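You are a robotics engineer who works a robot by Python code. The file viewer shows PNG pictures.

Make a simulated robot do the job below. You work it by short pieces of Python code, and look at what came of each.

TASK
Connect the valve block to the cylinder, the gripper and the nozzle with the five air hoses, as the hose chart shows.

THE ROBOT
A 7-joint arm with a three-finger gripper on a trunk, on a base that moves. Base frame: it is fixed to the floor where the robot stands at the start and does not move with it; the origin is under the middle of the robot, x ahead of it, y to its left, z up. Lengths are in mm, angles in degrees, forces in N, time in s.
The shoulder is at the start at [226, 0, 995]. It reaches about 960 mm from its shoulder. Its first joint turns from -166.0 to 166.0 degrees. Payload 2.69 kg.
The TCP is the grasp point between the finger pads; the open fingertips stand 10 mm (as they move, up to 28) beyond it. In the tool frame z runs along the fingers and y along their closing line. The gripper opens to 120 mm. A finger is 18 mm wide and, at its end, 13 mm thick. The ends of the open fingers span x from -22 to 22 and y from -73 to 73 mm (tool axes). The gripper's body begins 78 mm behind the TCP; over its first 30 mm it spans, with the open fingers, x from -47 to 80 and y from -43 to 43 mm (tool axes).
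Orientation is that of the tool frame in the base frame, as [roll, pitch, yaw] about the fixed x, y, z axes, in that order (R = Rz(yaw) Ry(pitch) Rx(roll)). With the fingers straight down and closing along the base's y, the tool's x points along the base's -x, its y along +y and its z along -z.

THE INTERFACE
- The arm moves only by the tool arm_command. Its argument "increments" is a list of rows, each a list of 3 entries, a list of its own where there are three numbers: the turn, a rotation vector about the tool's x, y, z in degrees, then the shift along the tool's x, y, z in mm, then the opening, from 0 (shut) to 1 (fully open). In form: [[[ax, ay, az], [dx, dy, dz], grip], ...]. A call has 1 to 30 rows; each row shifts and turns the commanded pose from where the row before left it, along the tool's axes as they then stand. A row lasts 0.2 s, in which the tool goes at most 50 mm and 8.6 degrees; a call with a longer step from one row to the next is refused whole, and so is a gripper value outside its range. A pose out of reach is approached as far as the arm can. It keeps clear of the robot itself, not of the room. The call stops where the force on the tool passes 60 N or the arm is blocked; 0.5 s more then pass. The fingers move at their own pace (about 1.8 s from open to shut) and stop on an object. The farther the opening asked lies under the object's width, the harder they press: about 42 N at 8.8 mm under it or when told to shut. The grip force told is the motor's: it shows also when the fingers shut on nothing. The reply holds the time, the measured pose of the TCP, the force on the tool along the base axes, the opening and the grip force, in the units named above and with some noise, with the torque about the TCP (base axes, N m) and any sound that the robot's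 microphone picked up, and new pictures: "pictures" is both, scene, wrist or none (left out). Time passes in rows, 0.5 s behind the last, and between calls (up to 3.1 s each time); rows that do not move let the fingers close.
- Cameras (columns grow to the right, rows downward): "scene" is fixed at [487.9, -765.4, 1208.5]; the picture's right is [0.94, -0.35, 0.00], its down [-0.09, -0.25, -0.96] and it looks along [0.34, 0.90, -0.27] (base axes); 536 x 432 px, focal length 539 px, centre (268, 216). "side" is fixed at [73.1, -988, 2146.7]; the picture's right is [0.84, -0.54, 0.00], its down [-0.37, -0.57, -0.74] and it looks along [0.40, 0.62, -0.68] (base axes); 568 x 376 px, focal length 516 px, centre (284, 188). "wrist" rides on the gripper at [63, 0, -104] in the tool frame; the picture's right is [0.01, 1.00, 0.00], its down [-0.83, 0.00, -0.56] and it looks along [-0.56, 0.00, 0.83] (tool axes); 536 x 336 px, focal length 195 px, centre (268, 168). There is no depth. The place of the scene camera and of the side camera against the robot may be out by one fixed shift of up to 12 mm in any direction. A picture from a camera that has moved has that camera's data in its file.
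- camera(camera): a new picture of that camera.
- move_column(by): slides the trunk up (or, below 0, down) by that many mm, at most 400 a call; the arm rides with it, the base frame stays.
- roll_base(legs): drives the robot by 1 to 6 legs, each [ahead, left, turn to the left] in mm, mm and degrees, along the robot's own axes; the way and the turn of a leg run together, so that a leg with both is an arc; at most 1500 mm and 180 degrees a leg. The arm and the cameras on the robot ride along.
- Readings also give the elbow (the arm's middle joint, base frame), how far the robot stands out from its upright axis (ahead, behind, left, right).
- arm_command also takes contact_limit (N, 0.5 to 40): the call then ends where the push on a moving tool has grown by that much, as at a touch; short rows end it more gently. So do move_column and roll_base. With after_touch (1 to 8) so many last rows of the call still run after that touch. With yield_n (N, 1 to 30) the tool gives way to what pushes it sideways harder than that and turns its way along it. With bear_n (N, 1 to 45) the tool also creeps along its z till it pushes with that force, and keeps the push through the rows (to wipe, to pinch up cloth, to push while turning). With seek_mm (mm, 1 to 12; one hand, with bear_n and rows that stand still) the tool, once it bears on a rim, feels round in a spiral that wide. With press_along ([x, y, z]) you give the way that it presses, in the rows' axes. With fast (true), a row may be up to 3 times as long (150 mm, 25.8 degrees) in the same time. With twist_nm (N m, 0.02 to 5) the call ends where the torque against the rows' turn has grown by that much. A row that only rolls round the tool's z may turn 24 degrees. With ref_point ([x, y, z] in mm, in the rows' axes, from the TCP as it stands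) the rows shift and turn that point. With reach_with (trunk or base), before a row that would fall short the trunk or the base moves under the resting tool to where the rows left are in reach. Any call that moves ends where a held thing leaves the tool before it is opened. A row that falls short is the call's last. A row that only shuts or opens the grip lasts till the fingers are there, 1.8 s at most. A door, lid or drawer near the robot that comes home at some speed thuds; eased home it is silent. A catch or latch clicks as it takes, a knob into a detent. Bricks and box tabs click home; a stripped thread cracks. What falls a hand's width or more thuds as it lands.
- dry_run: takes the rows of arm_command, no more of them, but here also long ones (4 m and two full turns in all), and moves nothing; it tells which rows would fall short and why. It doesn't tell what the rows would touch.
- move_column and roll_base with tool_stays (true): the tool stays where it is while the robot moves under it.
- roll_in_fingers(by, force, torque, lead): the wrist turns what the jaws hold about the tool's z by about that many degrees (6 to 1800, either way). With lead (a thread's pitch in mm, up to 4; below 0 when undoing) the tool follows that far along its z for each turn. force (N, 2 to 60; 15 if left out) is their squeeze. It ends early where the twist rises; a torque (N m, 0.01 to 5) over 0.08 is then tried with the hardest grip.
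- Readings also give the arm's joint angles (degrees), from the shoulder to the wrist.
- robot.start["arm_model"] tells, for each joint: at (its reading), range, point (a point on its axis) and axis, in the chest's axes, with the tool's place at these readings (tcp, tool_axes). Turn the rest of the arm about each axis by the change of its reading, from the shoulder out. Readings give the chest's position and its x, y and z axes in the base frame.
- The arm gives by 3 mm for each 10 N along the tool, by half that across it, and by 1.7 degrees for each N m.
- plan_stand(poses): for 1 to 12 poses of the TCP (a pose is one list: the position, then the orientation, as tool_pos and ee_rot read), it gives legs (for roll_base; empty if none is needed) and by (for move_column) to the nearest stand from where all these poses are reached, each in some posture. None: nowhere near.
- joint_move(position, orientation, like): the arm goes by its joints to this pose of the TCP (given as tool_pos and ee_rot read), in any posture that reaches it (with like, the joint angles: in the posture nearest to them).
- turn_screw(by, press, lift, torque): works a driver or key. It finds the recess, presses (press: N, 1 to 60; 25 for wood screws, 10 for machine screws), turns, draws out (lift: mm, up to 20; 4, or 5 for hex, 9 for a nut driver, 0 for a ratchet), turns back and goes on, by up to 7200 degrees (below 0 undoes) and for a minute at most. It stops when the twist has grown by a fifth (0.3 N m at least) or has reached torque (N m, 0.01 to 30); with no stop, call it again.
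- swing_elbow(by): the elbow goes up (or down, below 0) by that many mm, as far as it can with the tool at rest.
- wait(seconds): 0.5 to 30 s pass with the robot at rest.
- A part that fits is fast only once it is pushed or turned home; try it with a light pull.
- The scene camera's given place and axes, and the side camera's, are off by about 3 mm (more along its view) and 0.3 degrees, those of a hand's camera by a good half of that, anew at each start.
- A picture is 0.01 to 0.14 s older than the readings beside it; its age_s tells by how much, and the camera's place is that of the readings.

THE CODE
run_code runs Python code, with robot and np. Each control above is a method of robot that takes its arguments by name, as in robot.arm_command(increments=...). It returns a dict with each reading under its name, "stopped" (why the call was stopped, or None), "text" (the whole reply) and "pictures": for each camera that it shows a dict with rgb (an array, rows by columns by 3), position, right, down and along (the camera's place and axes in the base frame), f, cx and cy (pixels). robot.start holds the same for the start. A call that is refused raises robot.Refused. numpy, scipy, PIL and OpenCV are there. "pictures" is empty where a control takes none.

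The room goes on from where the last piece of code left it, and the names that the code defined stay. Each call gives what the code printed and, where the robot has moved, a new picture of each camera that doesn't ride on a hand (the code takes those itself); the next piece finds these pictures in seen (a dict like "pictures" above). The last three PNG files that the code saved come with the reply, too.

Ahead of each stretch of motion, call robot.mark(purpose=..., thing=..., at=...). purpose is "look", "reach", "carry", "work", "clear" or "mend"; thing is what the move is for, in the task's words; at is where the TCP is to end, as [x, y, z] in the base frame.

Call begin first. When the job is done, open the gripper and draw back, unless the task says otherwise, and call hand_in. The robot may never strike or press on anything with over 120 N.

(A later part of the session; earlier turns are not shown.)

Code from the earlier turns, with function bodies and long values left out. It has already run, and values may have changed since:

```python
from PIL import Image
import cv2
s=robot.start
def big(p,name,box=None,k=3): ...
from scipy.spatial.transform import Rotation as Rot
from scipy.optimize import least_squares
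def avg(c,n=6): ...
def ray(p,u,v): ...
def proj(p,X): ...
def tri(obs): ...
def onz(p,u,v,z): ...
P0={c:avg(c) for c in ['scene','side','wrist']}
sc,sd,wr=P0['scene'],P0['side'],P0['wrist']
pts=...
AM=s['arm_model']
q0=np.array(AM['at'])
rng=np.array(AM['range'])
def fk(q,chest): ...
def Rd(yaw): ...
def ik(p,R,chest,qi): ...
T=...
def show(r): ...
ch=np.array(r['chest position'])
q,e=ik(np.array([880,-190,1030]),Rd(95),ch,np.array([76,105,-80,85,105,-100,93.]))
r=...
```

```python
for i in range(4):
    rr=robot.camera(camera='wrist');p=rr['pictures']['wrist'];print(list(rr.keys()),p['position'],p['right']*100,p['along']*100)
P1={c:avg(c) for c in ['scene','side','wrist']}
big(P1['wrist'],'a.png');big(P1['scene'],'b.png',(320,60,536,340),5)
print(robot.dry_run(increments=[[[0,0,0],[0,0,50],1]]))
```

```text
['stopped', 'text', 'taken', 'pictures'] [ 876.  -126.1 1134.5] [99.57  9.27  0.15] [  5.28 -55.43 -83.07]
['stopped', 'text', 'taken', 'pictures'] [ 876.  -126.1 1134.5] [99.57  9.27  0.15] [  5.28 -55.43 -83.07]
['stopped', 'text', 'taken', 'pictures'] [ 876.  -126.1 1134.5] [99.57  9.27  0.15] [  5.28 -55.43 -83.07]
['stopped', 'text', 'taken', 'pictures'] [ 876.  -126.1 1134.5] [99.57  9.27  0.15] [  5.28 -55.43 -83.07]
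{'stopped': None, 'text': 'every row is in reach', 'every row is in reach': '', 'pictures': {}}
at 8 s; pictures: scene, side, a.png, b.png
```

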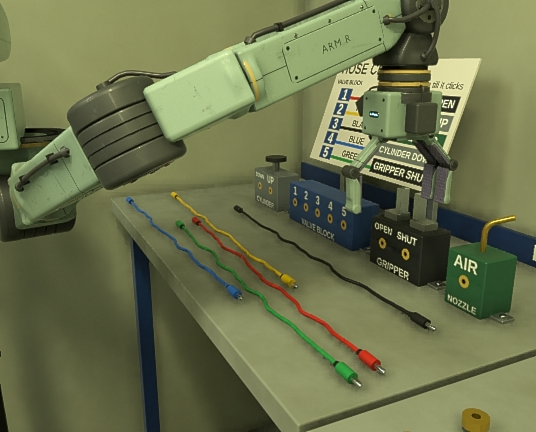

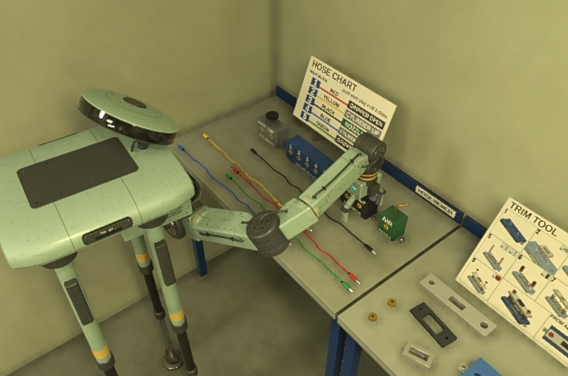

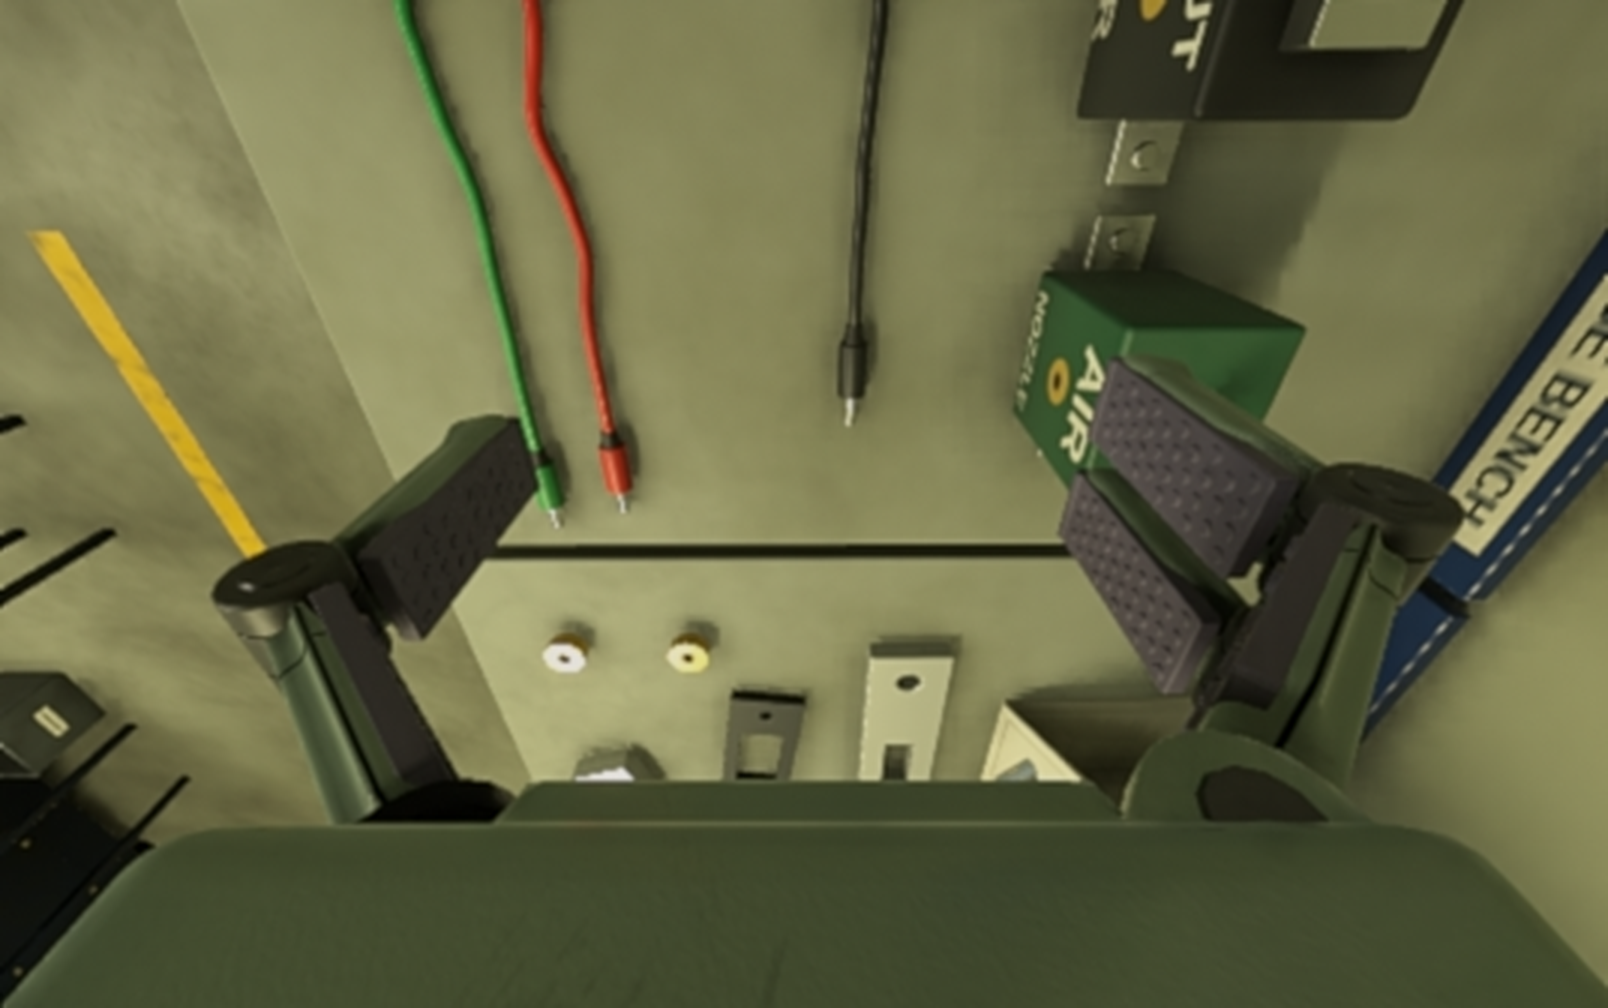

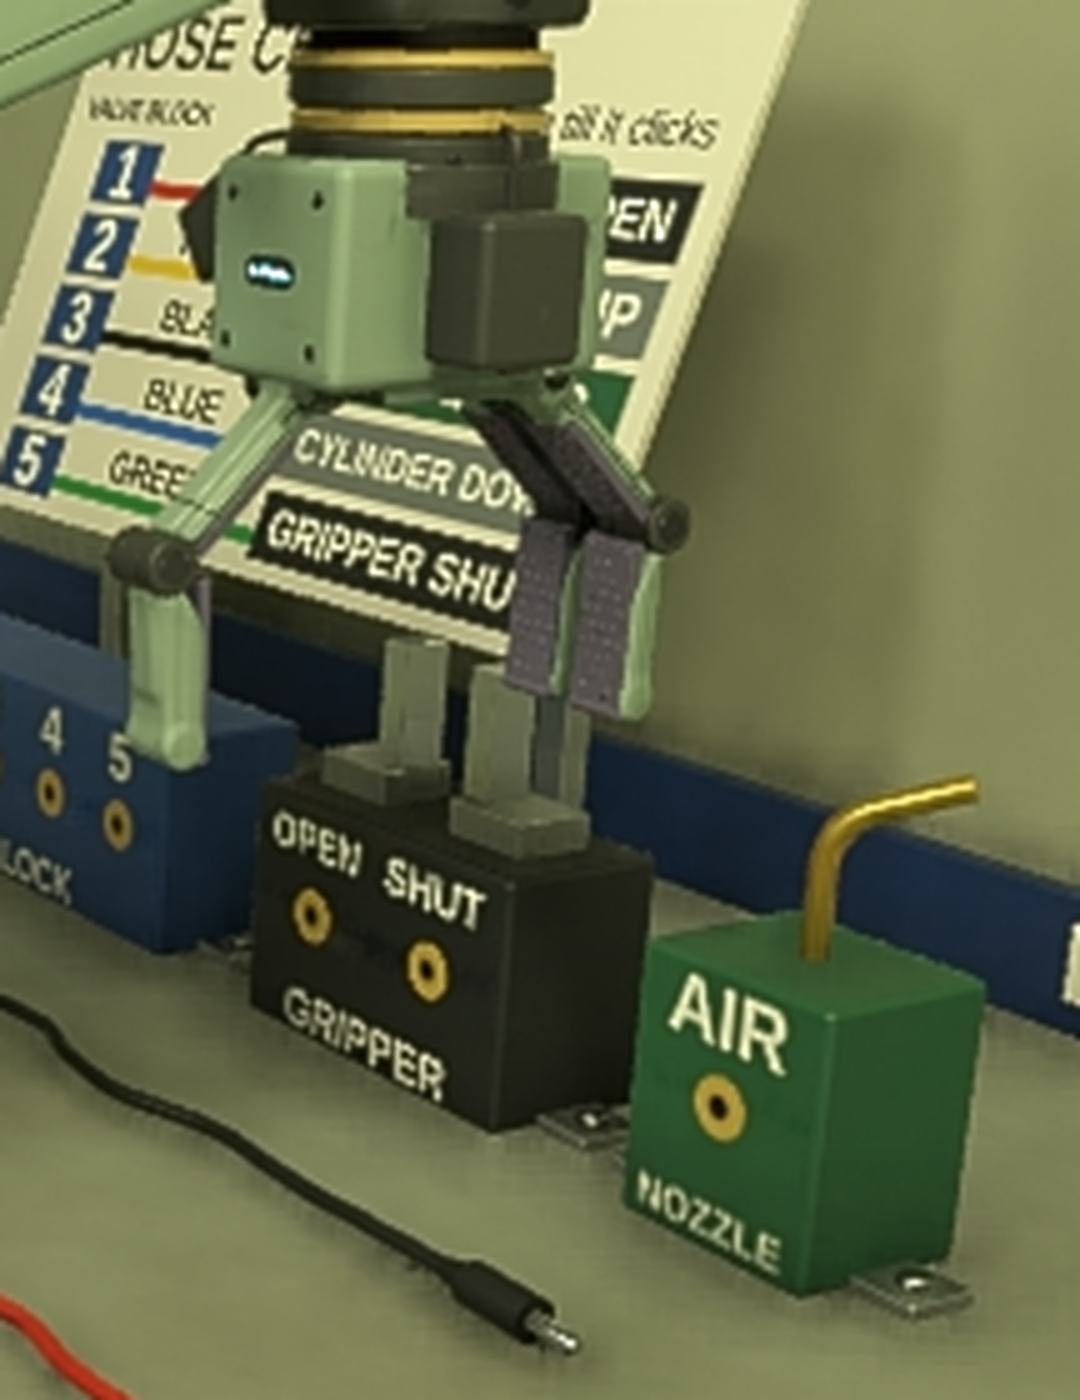

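```python
from PIL import ImageDraw
w1=P1['wrist']
print('blkR',tri([(wr,484/3,667/3),(w1,851.5/3,369/3)]))
print('air',tri([(wr,508/3,760/3),(w1,1058/3,381/3)]))
print('grnR',tri([(wr,307/3,525/3),(w1,549/3,488/3)]))
print('washer',tri([(wr,124/3,521/3),(w1,564/3,658/3)]))
def ortho(p,O,ex,ey,hx=50,hy=30,k=10,grid=10):
    # picture of the plane through O; right = ex, up = ey
    xs=(np.arange(2*hx*k)+.5)/k-hx; ys=hy-(np.arange(2*hy*k)+.5)/k
    X=np.array(O,float)+xs[None,:,None]*np.array(ex)+ys[:,None,None]*np.array(ey)
    uv=(proj(p,X)-0.5).astype(np.float32)
    im=Image.fromarray(cv2.remap(p['rgb'],uv[...,0],uv[...,1],cv2.INTER_CUBIC))
    d=ImageDraw.Draw(im)
    for gx in range(-(hx//grid)*grid,hx+1,grid):
        for gy in range(-(hy//grid)*grid,hy+1,grid):
            u=(gx+hx)*k;v=(hy-gy)*k;c=(255,0,255) if gx==0 and gy==0 else (0,255,255)
            d.line([u-4,v,u+4,v],fill=c);d.line([u,v-4,u,v+4],fill=c)
        d.text(((gx+hx)*k+2,2),str(gx),fill=(255,255,255))
    for gy in range(-(hy//grid)*grid,hy+1,grid): d.text((2,(hy-gy)*k+2),str(gy),fill=(255,255,255))
    return im
def dirv(a): return np.array([np.cos(np.radians(a)),np.sin(np.radians(a)),0])
def stack(ims,name,vert=True):
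    if vert:
        W=max(i.width for i in ims);H=sum(i.height for i in ims)
    else:
        W=sum(i.width for i in ims);H=max(i.height for i in ims)
    o=Image.new('RGB',(W,H));c=0
    for i in ims:
        o.paste(i,(0,c) if vert else (c,0));c+=i.height if vert else i.width
    o.save(name)
C=onz(w1,851.5/3,369/3,877);print(C)
stack([ortho(p,C,dirv(-85),dirv(5)) for p in (w1,wr)],'a.png')
```

```text
blkR (array([ 908.7 , -223.68,  867.93]), [array([-0.5, -0. ]), array([ 0.4, -0.8])])
air (array([ 989.74, -207.95,  905.39]), [array([-0.2, -0. ]), array([ 0.2, -0.3])])
grnR (array([ 754.82, -306.76,  867.6 ]), [array([ 0.1, -0. ]), array([-0.1,  0.1])])
washer (array([ 748.36, -433.38,  873.5 ]), [array([-0.8,  0.2]), array([ 0.2, -0.6])])
[ 907.19 -221.55  877.  ]
at 8 s; pictures: a.png
```

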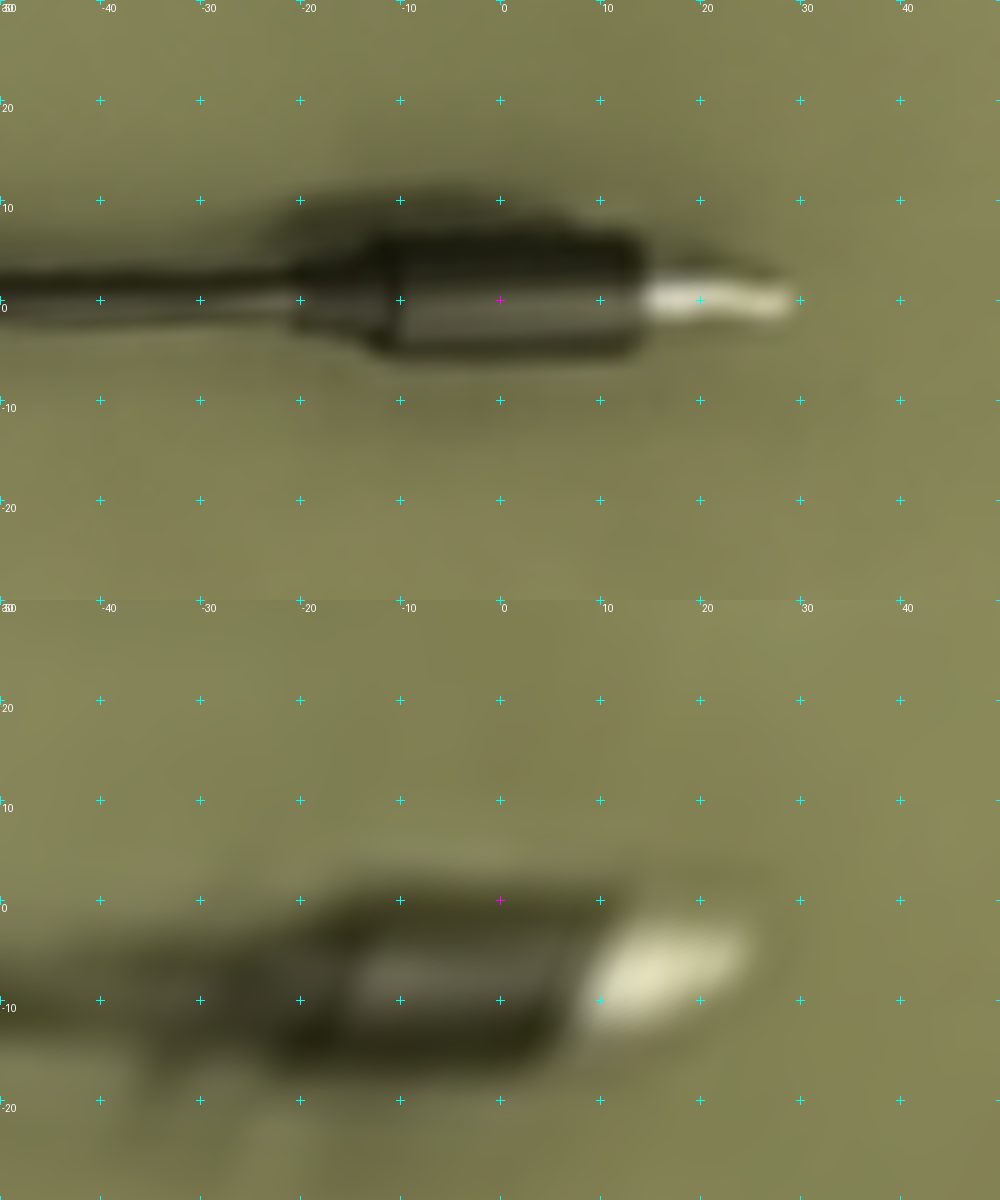

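```python
from scipy.interpolate import PchipInterpolator
LOG=[r]
def pose(r=None):
    r=r or LOG[-1]
    return np.array(r['tool_pos'],float),Rot.from_euler('xyz',r['ee_rot'],degrees=True).as_matrix()
def brief(r):
    extra=[l for l in r['text'].split('\n') if l.split(':')[0] not in('time','tool_pos','ee_rot','ft_force','moment','opening','grip_force','joint angles','elbow','trunk travel left (down, up)','robot x, y, heading','stands out','chest position','chest axes')]
    print('t',r['time'],r['tool_pos'],r['ee_rot'],'F',r['ft_force'],'M',r['moment'],'open',r['opening'],r['grip_force'],'q',np.round(r['joint angles']).astype(int).tolist(),extra)
G=[1.0]
def cmd(rows,quiet=False,**kw):
    r=robot.arm_command(increments=rows,**kw);LOG.append(r);G[0]=rows[-1][2]
    if not quiet: brief(r)
    return r
def torows(p,R,poses,grips):
    rows=[]
    for (p2,R2),g in zip(poses,grips):
        rows.append([np.degrees(Rot.from_matrix(R.T@R2).as_rotvec()).round(4).tolist(),(R.T@(p2-p)).round(3).tolist(),float(g)])
        p,R=p2,R2
    return rows
def path(wps,grip=None,step=32,astep=7.5,start=None,gfrom=0):
    # wps: list of (pos,yaw); smooth path with eased ends
    p,R=start or pose()
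    y0=np.degrees(np.arctan2(R[1,0],R[0,0]))%360
    tilt0=Rot.from_matrix(Rd(y0).T@R).as_rotvec()
    W=np.array([[*p,y0]]+[[*w[0],w[1]] for w in wps],float)
    def cost(D): return np.maximum(np.linalg.norm(D[:,:3],axis=1)/step,abs(D[:,3])/astep)
    u=np.r_[0,np.cumsum(cost(np.diff(W,axis=0))+1e-6)]
    f=PchipInterpolator(u,W);uu=np.linspace(0,u[-1],400);D=f(uu)
    c=np.r_[0,np.cumsum(cost(np.diff(D,axis=0)))]
    n=int(np.ceil(c[-1]+(1 if c[-1]>0.5 else 0)));n=max(n,1)
    w=np.ones(n);w[0]=w[-1]=.5;cs=np.cumsum(w)/w.sum()
    Q=f(np.interp(cs*c[-1],c,uu))
    poses=[(x[:3],Rd(x[3])@Rot.from_rotvec(tilt0*(1-k)).as_matrix()) for x,k in zip(Q,cs)]
    g=G[0] if grip is None else grip
    return torows(p,R,poses,[G[0] if i<gfrom else g for i in range(n)])
def go(wps,grip=None,step=32,astep=7.5,gfrom=0,start=None,**kw):
    rows=path(wps,grip,step,astep,start,gfrom)
    assert len(rows)<=30,len(rows)
    d=robot.dry_run(increments=rows)
    if 'every row is in reach' not in d['text']:
        print(d['text']);raise Exception('short')
    return cmd(rows,**kw)
r=go([((907.8,-214,935),95)],grip=28/120,step=13)
P2={c:avg(c) for c in ['scene','wrist']}
big(P2['wrist'],'a.png');big(P2['scene'],'b.png',(360,160,536,350),6)
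```

```text
t 10.7 [906.9, -214.0, 936.4] [-180.0, 0.0, 95.1] F [0.1, -0.6, -0.8] M [0.03, 0.0, -0.01] open 28.5 0.1 q [74, 103, -79, 77, 100, -104, 91] ["joints allow a turn about the tool's z of: [80.0, -260.0]"]
at 11 s; pictures: scene, side, a.png, b.png
```

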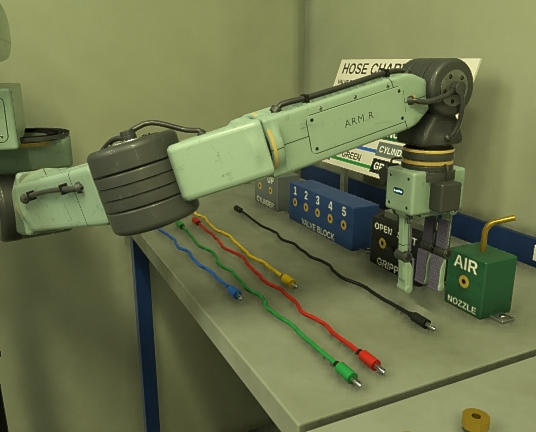

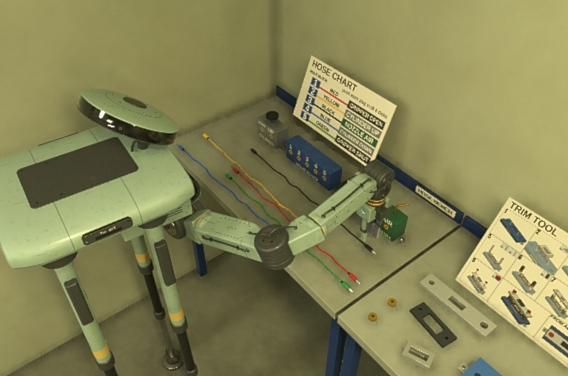

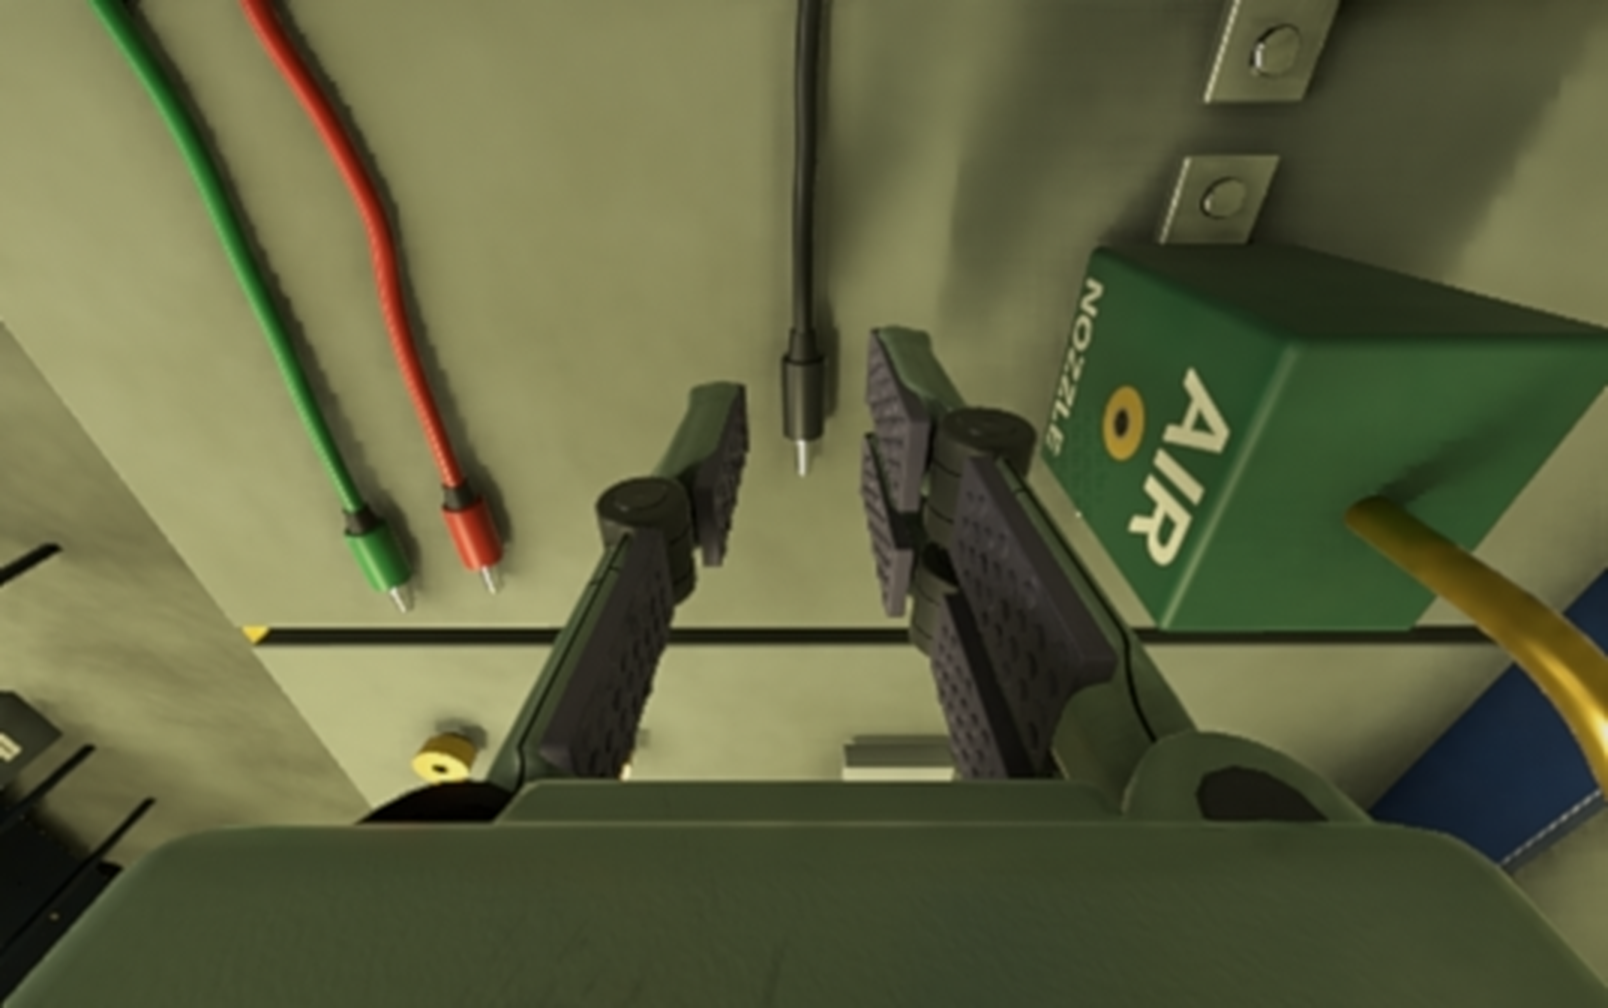

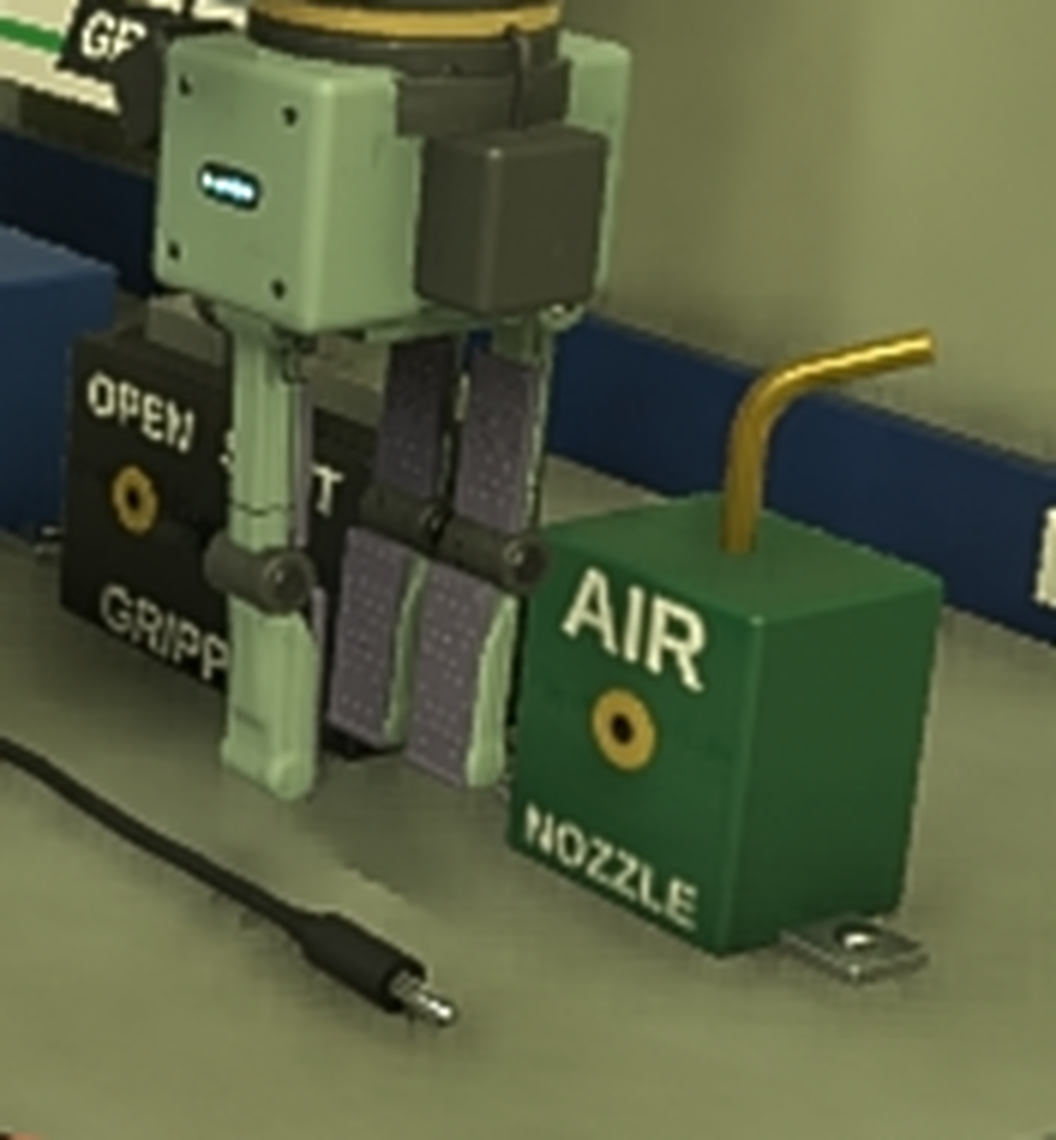

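```python
w2=P2['wrist']
def camR(p): 
    M=np.stack([p['right'],p['down'],p['along']],1);U,_,Vt=np.linalg.svd(M);return U@Vt
for rr,p in ((s,wr),(LOG[0],w1),(LOG[1],w2)):
    t,R=pose(rr);print(R.T@(p['position']-t),(R.T@camR(p)).T.ravel()*100)
print('air',tri([(wr,508/3,760/3),(w1,1058/3,381/3),(w2,1123.5/3,423/3)]))
print('air12',tri([(w1,1058/3,381/3),(w2,1123.5/3,423/3)]))
print('redtip',tri([(w1,624/3,511/3),(w2,495/3,591/3)]))
print('bolt',tri([(w1,1146/3,156/3),(w2,1279/3,47/3)]))
print('platecorner',tri([(w1,1106/3,184/3),(w2,1204/3,102/3)]))
print('washer',tri([(wr,124/3,521/3),(w1,564/3,658/3),(w2,441/3,768/3)]))
t,R=pose()
ct=dict(position=R.T@(w2['position']-t),right=R.T@w2['right'],down=R.T@w2['down'],along=R.T@w2['along'],f=w2['f'],cx=268,cy=168)
FP=[((22,14.25,28),(872,329)),((9,-14.25,28),(744,383)),((-4,14.25,28),(864,434)),((22,60.1,10),(1112,358)),((4,60.1,10),(1088,433)),((-4,60.1,10),(1078,471)),((-22,60.1,10),(1059,533)),((9,-60.1,10),(519,419)),((-9,-60.1,10),(539,486))]
for X,uv in FP: print(X,proj(ct,X)*3-uv)
C=onz(w2,803/3,398/3,868);print(C)
stack([ortho(p,C,dirv(-85),dirv(5),hy=20) for p in (w2,w1,wr)],'a.png')
big(w2,'b.png',(220,90,340,220),9)
```

```text
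[  61.8     1.39 -105.1 ] [  0.83 100.    -0.04 -83.2    0.67 -55.48 -55.48   0.49  83.2 ]
[  63.81    0.66 -105.8 ] [  0.38 100.     0.03 -83.06   0.33 -55.68 -55.68   0.19  83.06]
[  64.12    0.4  -105.4 ] [  0.31 100.    -0.01 -83.13   0.25 -55.59 -55.59   0.18  83.13]
air (array([ 989.63, -208.1 ,  905.42]), [array([-0.2, -0. ]), array([ 0.1, -0.1]), array([ 0.4, -0.4])])
air12 (array([ 989.78, -208.52,  904.99]), [array([-0.1,  0.1]), array([ 0.1, -0.1])])
redtip (array([ 794.78, -316.71,  869.66]), [array([0.1, 0.1]), array([-0.1, -0.2])])
bolt (array([1009.21, -127.6 ,  872.06]), [array([-0.1, -0.2]), array([0.1, 0.3])])
platecorner (array([1000.66, -138.66,  865.28]), [array([-0.1, -0.1]), array([0. , 0.1])])
washer (array([ 748.29, -433.13,  874.17]), [array([-1. ,  0.4]), array([ 0. , -0.4]), array([ 0.3, -0.6])])
(22, 14.25, 28) [-8.4   4.93]
(9, -14.25, 28) [-1.22  3.86]
(-4, 14.25, 28) [-6.5   1.29]
(22, 60.1, 10) [-16.78   4.24]
(4, 60.1, 10) [-15.53   7.7 ]
(-4, 60.1, 10) [-14.56   0.81]
(-22, 60.1, 10) [-13.82   1.77]
(9, -60.1, 10) [ 4.75 -0.39]
(-9, -60.1, 10) [5.07 2.91]
[ 908.24 -225.32  868.  ]
at 11 s; pictures: a.png, b.png
```

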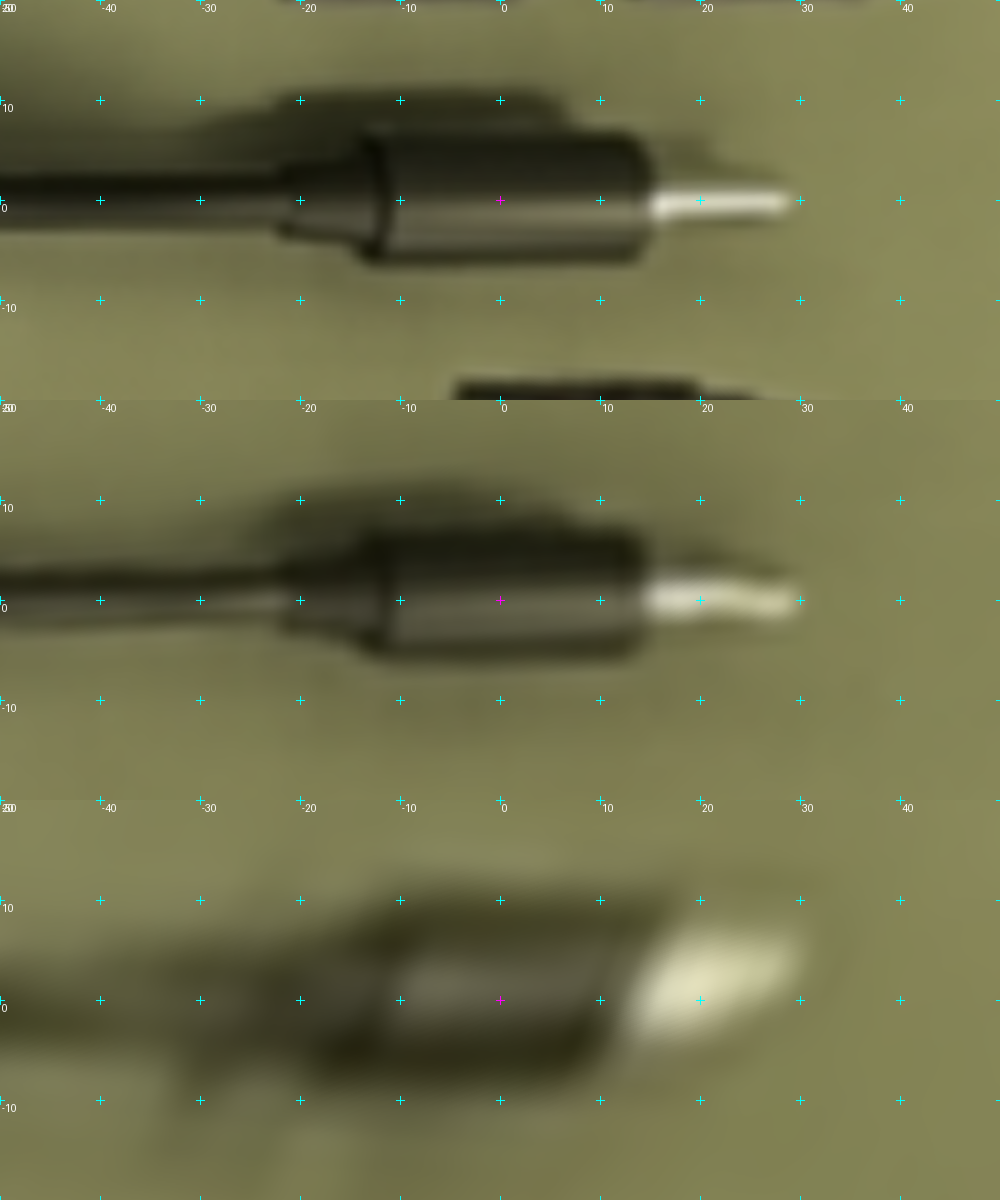

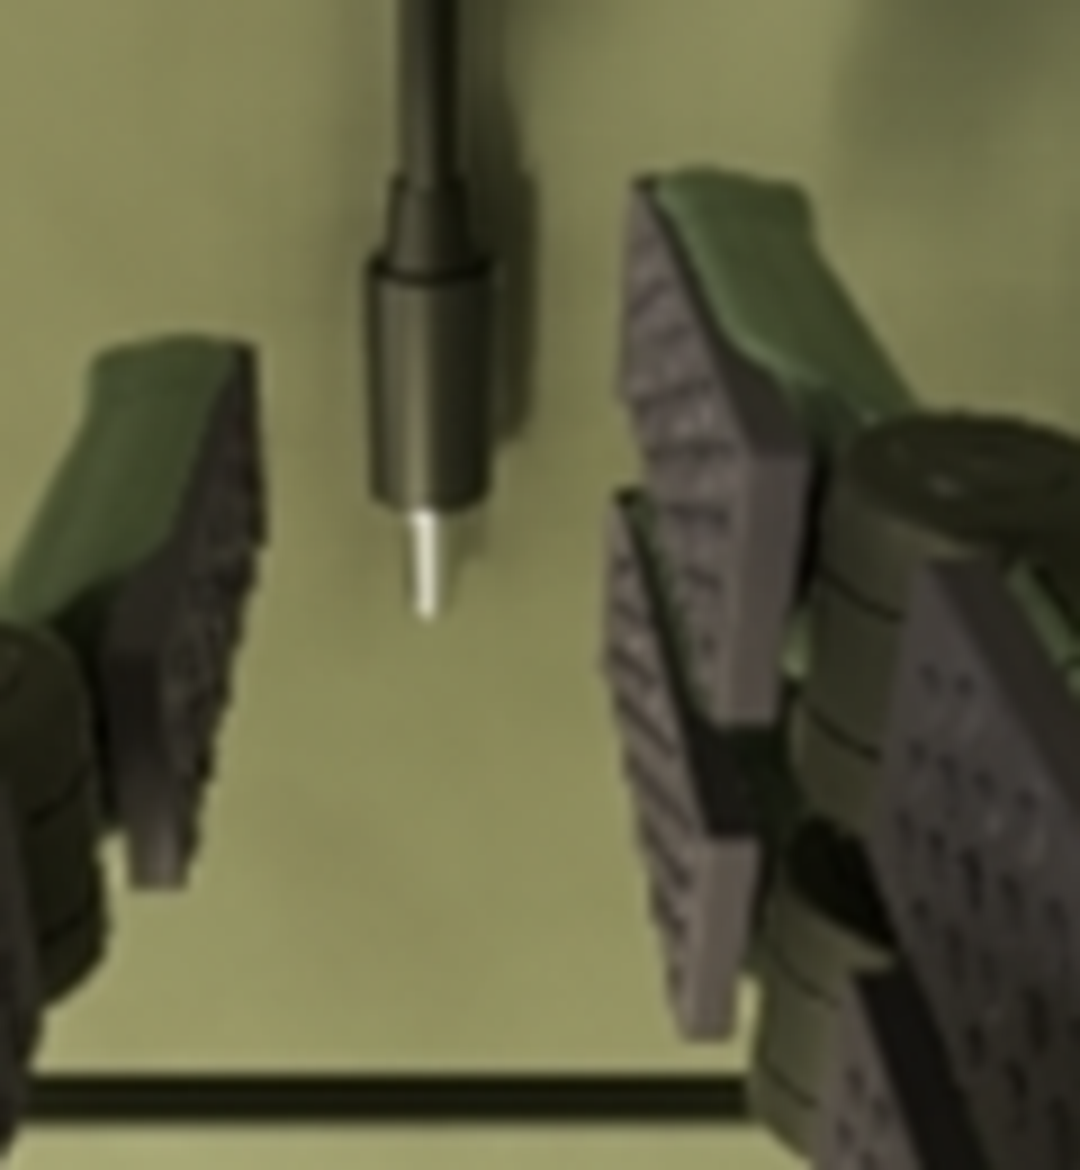

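```python
Mp=np.array([62.5,-0.6,-104.0])
MR=Rot.from_matrix([pose(rr)[1].T@camR(p) for rr,p in ((s,wr),(LOG[0],w1),(LOG[1],w2))]).mean().as_matrix()
rpose=pose
def cpose(p):
    R=camR(p)@MR.T;return p['position']-R@Mp,R
def pose(r=None):
    if r is not None: return rpose(r)
    return cpose(robot.camera(camera='wrist')['pictures']['wrist'])
def toolcam(p):
    q=dict(p);q.update(position=Mp,right=MR[:,0],down=MR[:,1],along=MR[:,2]);return q
def pp():
    t,R=pose();print('cam-pose',t,Rot.from_matrix(R).as_euler('xyz',degrees=True))
pp()
C=np.array([908.5,-225.3,868]);tg=C+dirv(95.3)*11;tg[2]=891;print(tg)
robot.mark(purpose='reach',thing='black hose, right plug',at=tg.tolist())
r=go([(tg,95.3)],step=12,contact_limit=5);pp()
P3={c:avg(c) for c in ['scene','wrist']}
big(P3['wrist'],'a.png',(200,80,340,220),7);big(P3['scene'],'b.png',(380,270,470,350),12)
```

```text
cam-pose [ 907.63 -212.32  937.8 ] [180.     0.    94.99]
[ 907.48 -214.35  891.  ]
t 13.1 [906.4, -216.6, 890.6] [-180.0, 0.0, 95.0] F [-0.3, 0.2, 0.6] M [0.02, -0.04, 0.03] open 28.5 0.1 q [75, 100, -82, 80, 98, -100, 92] ["joints allow a turn about the tool's z of: [80.0, -260.0]"]
cam-pose [ 907.92 -213.67  890.77] [-179.97   -0.03   94.85]
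at 13 s; pictures: scene, side, a.png, b.png
```

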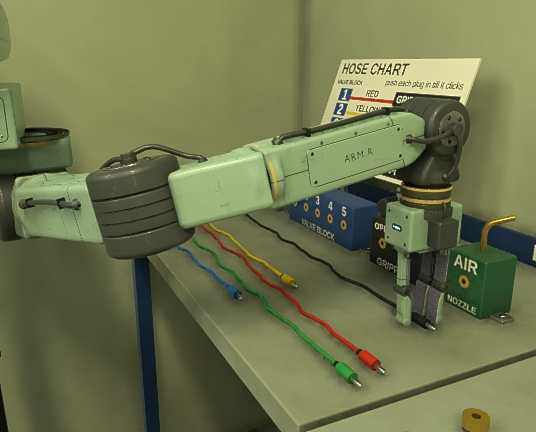

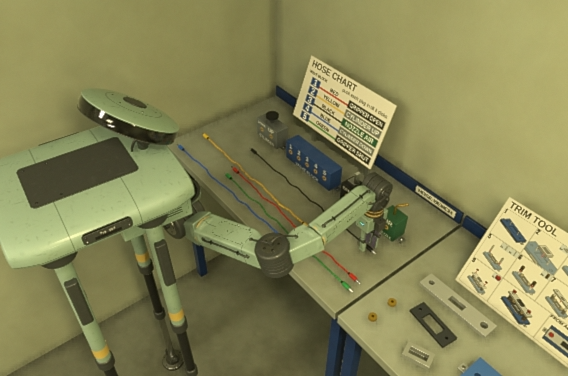

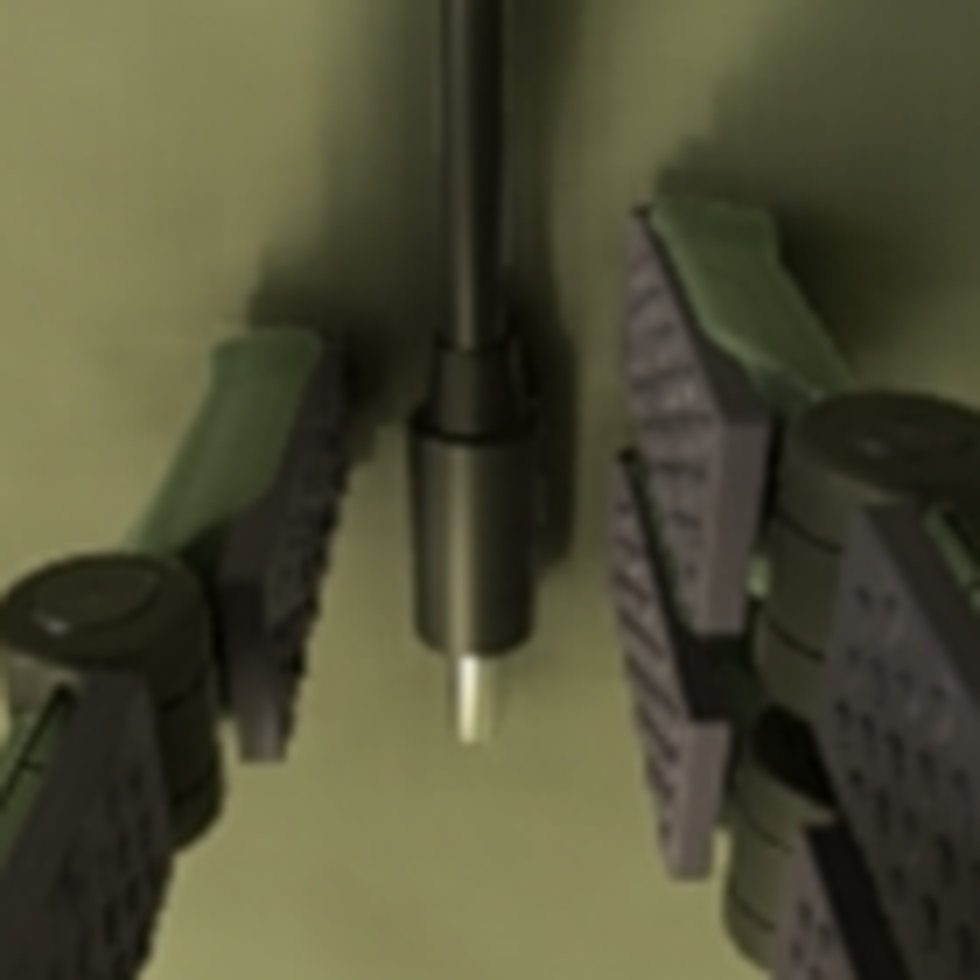

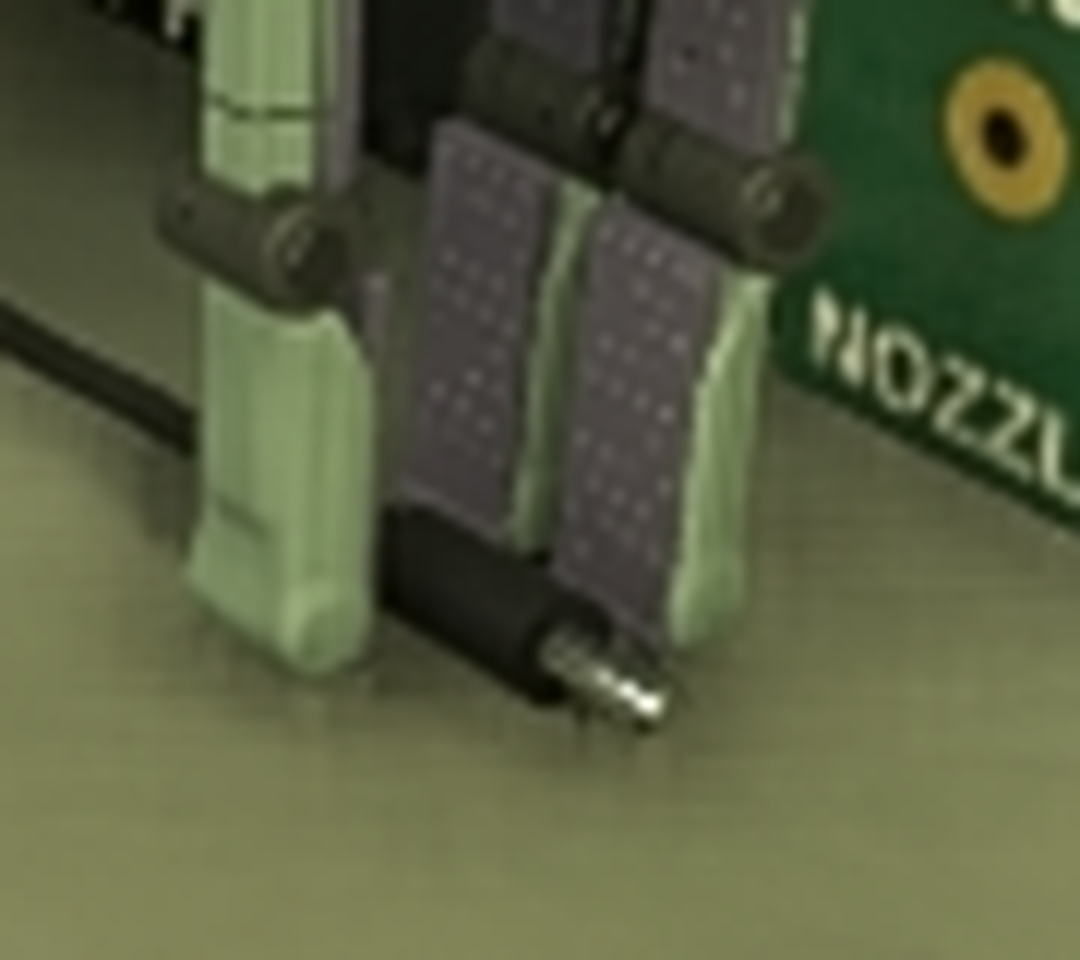

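```python
def inhand(p,z=22.5,**kw): return ortho(toolcam(p),(0,0,z),(-1,0,0),(0,1,0),hy=20,**kw)
robot.mark(purpose='reach',thing='black hose, right plug',at=tg.tolist())
r=cmd([[[0,0,0],[0,0,0],0]]);pp()
P4={c:avg(c) for c in ['scene','wrist']}
stack([inhand(P3['wrist']),inhand(P4['wrist'])],'c.png')
big(P4['wrist'],'a.png',(200,80,340,220),7);big(P4['scene'],'b.png',(380,270,470,350),12)
```

```text
t 14.1 [906.4, -216.9, 890.7] [180.0, 0.0, 95.2] F [0.6, 0.9, -0.3] M [-0.03, 0.01, 0.0] open 14.0 39.9 q [75, 99, -82, 80, 98, -100, 92] ['mean force: [0.25, 0.01, 0.03]', "joints allow a turn about the tool's z of: [80.0, -260.0]"]
cam-pose [ 907.85 -214.15  890.42] [-179.86    0.02   95.14]
at 14 s; pictures: scene, side, c.png, a.png, b.png
```

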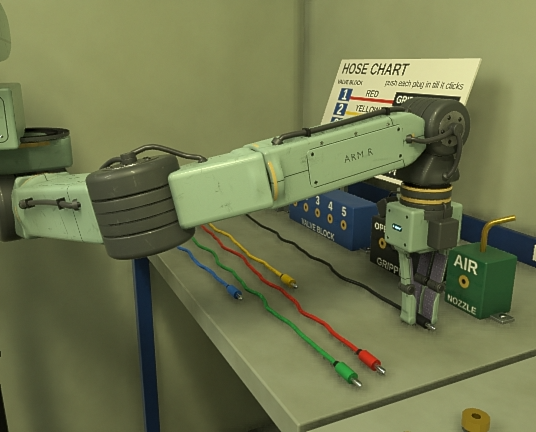

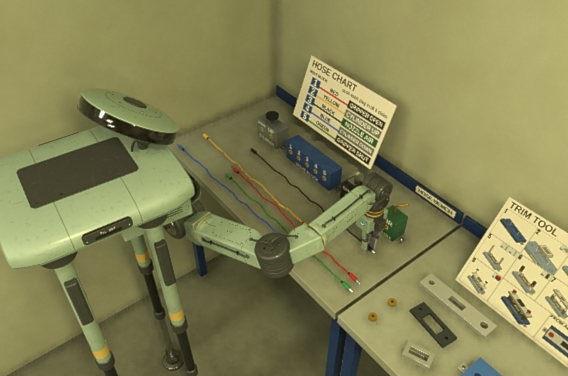

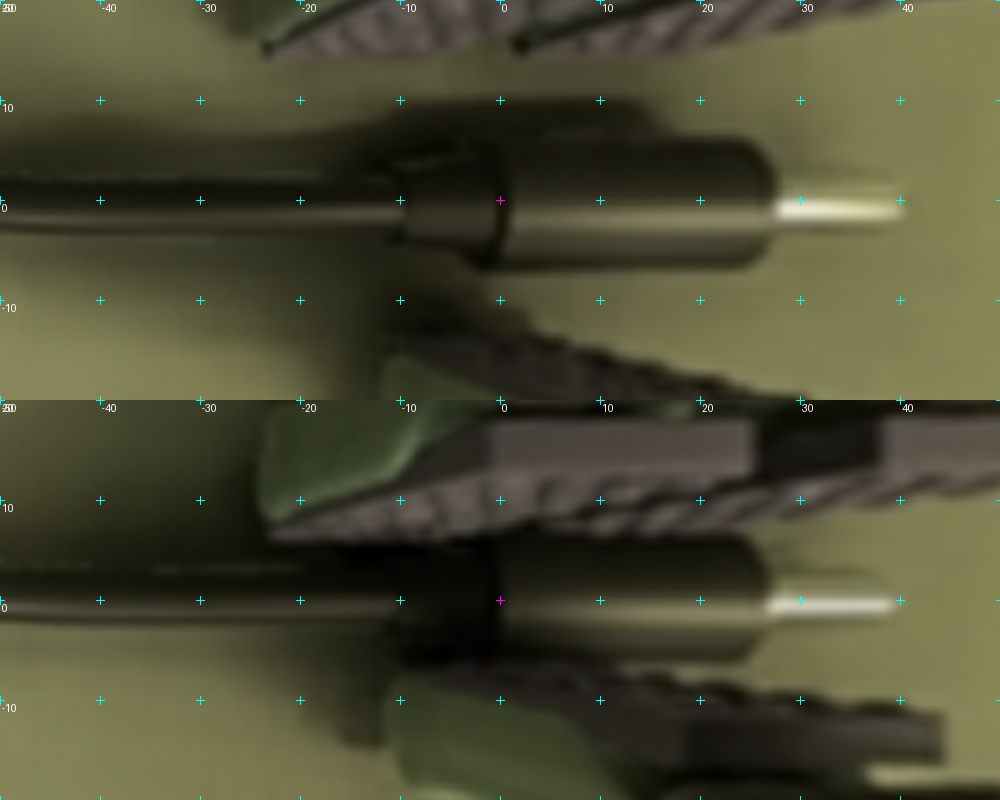

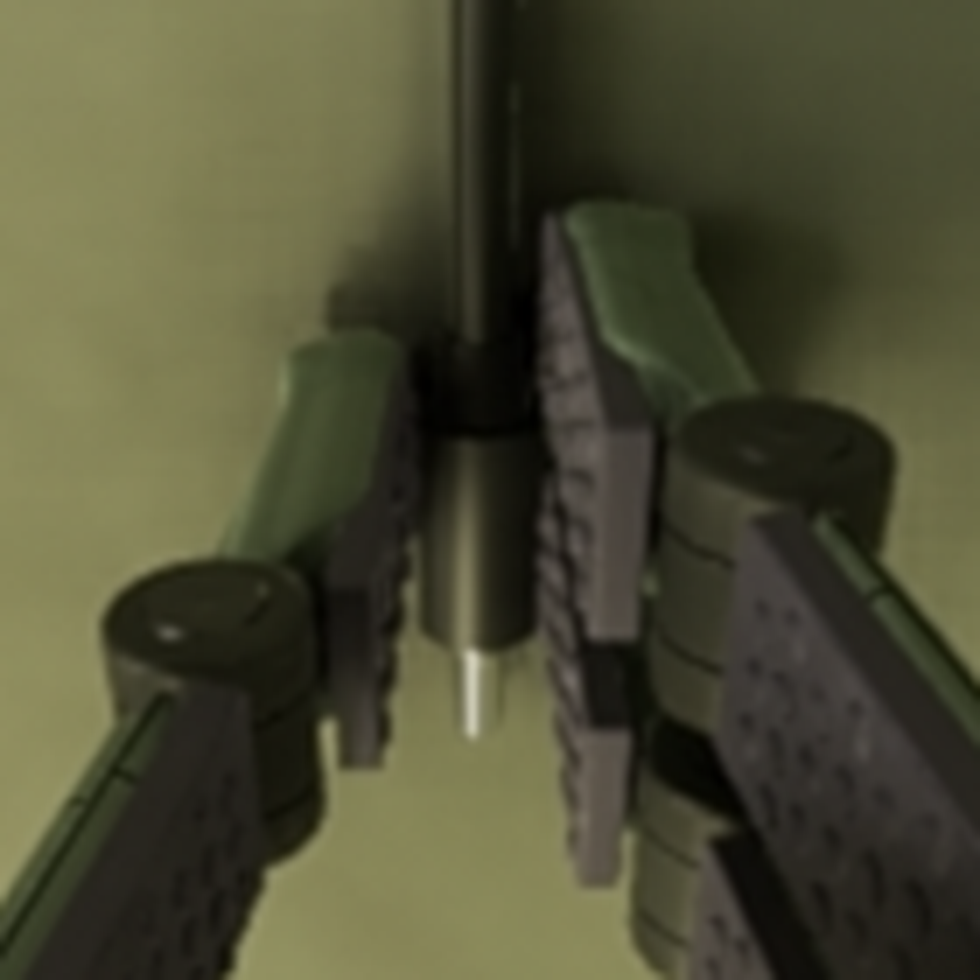

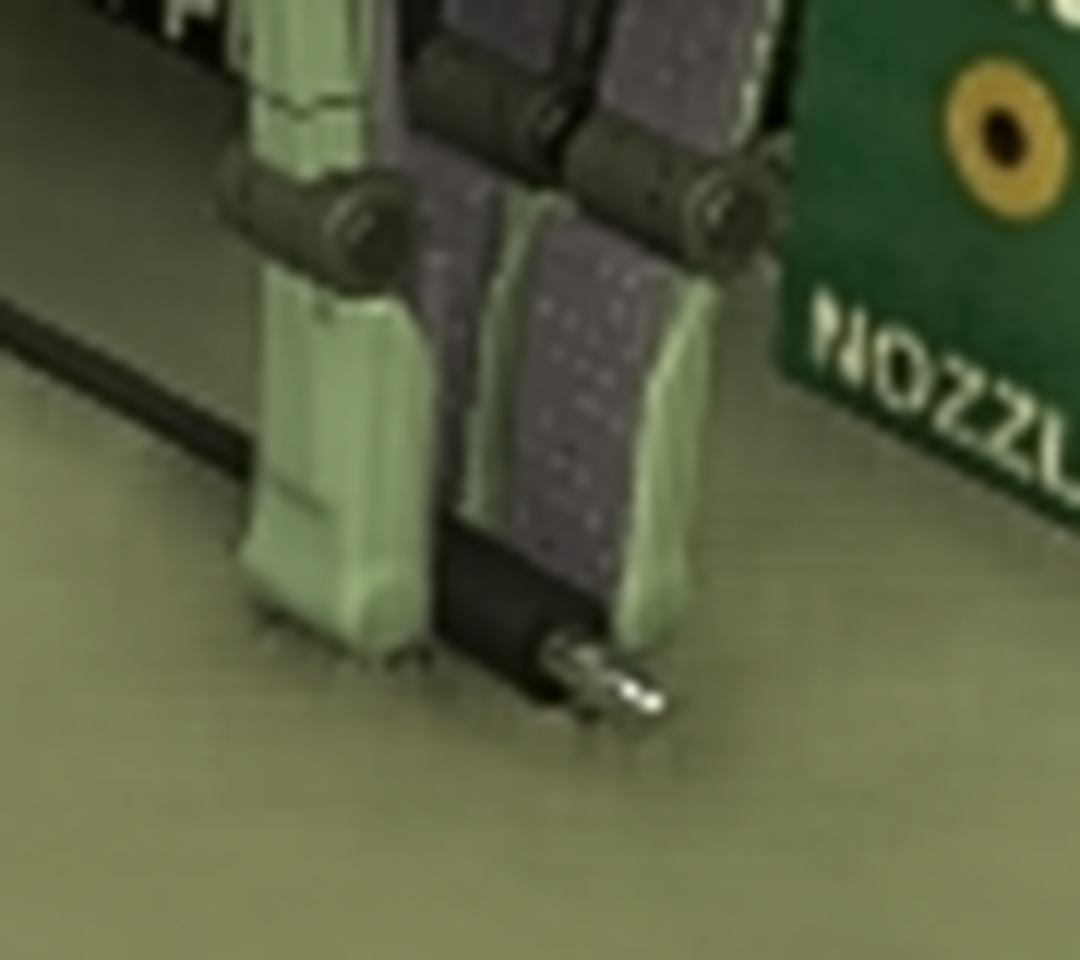

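```python
NA=5.0;n=dirv(NA);lat=dirv(NA+90);Z=np.array([0,0,1.])
PORT={'air':np.array([989.7,-208.3,905.2])}
pre=PORT['air']-45.5*n+22.5*Z
robot.mark(purpose='carry',thing='black hose plug to nozzle AIR',at=(PORT['air']-23.5*n+22.5*Z).tolist())
r=go([((911,-210,915),108),(pre,180+NA)],step=20,astep=6.5);pp()
P5={c:avg(c) for c in ['scene','wrist']}
def inhand(p,z=22.5,**kw): return ortho(toolcam(p),(-20,0,z),(-1,0,0),(0,1,0),hy=20,**kw)
stack([inhand(P4['wrist']),inhand(P5['wrist'])],'c.png')
big(P5['wrist'],'a.png');big(P5['scene'],'b.png',(400,235,500,325),11)
```

```text
t 17.4 [943.1, -215.1, 927.5] [179.8, 0.1, -174.8] F [-0.7, 0.6, 0.0] M [-0.05, 0.0, -0.01] open 14.0 41.5 q [67, 101, -78, 69, 96, -104, -2] ["joints allow a turn about the tool's z of: [170.0, -170.0]"]
cam-pose [ 943.59 -213.56  928.96] [ 179.93    0.05 -174.94]
at 17 s; pictures: scene, side, c.png, a.png, b.png
```

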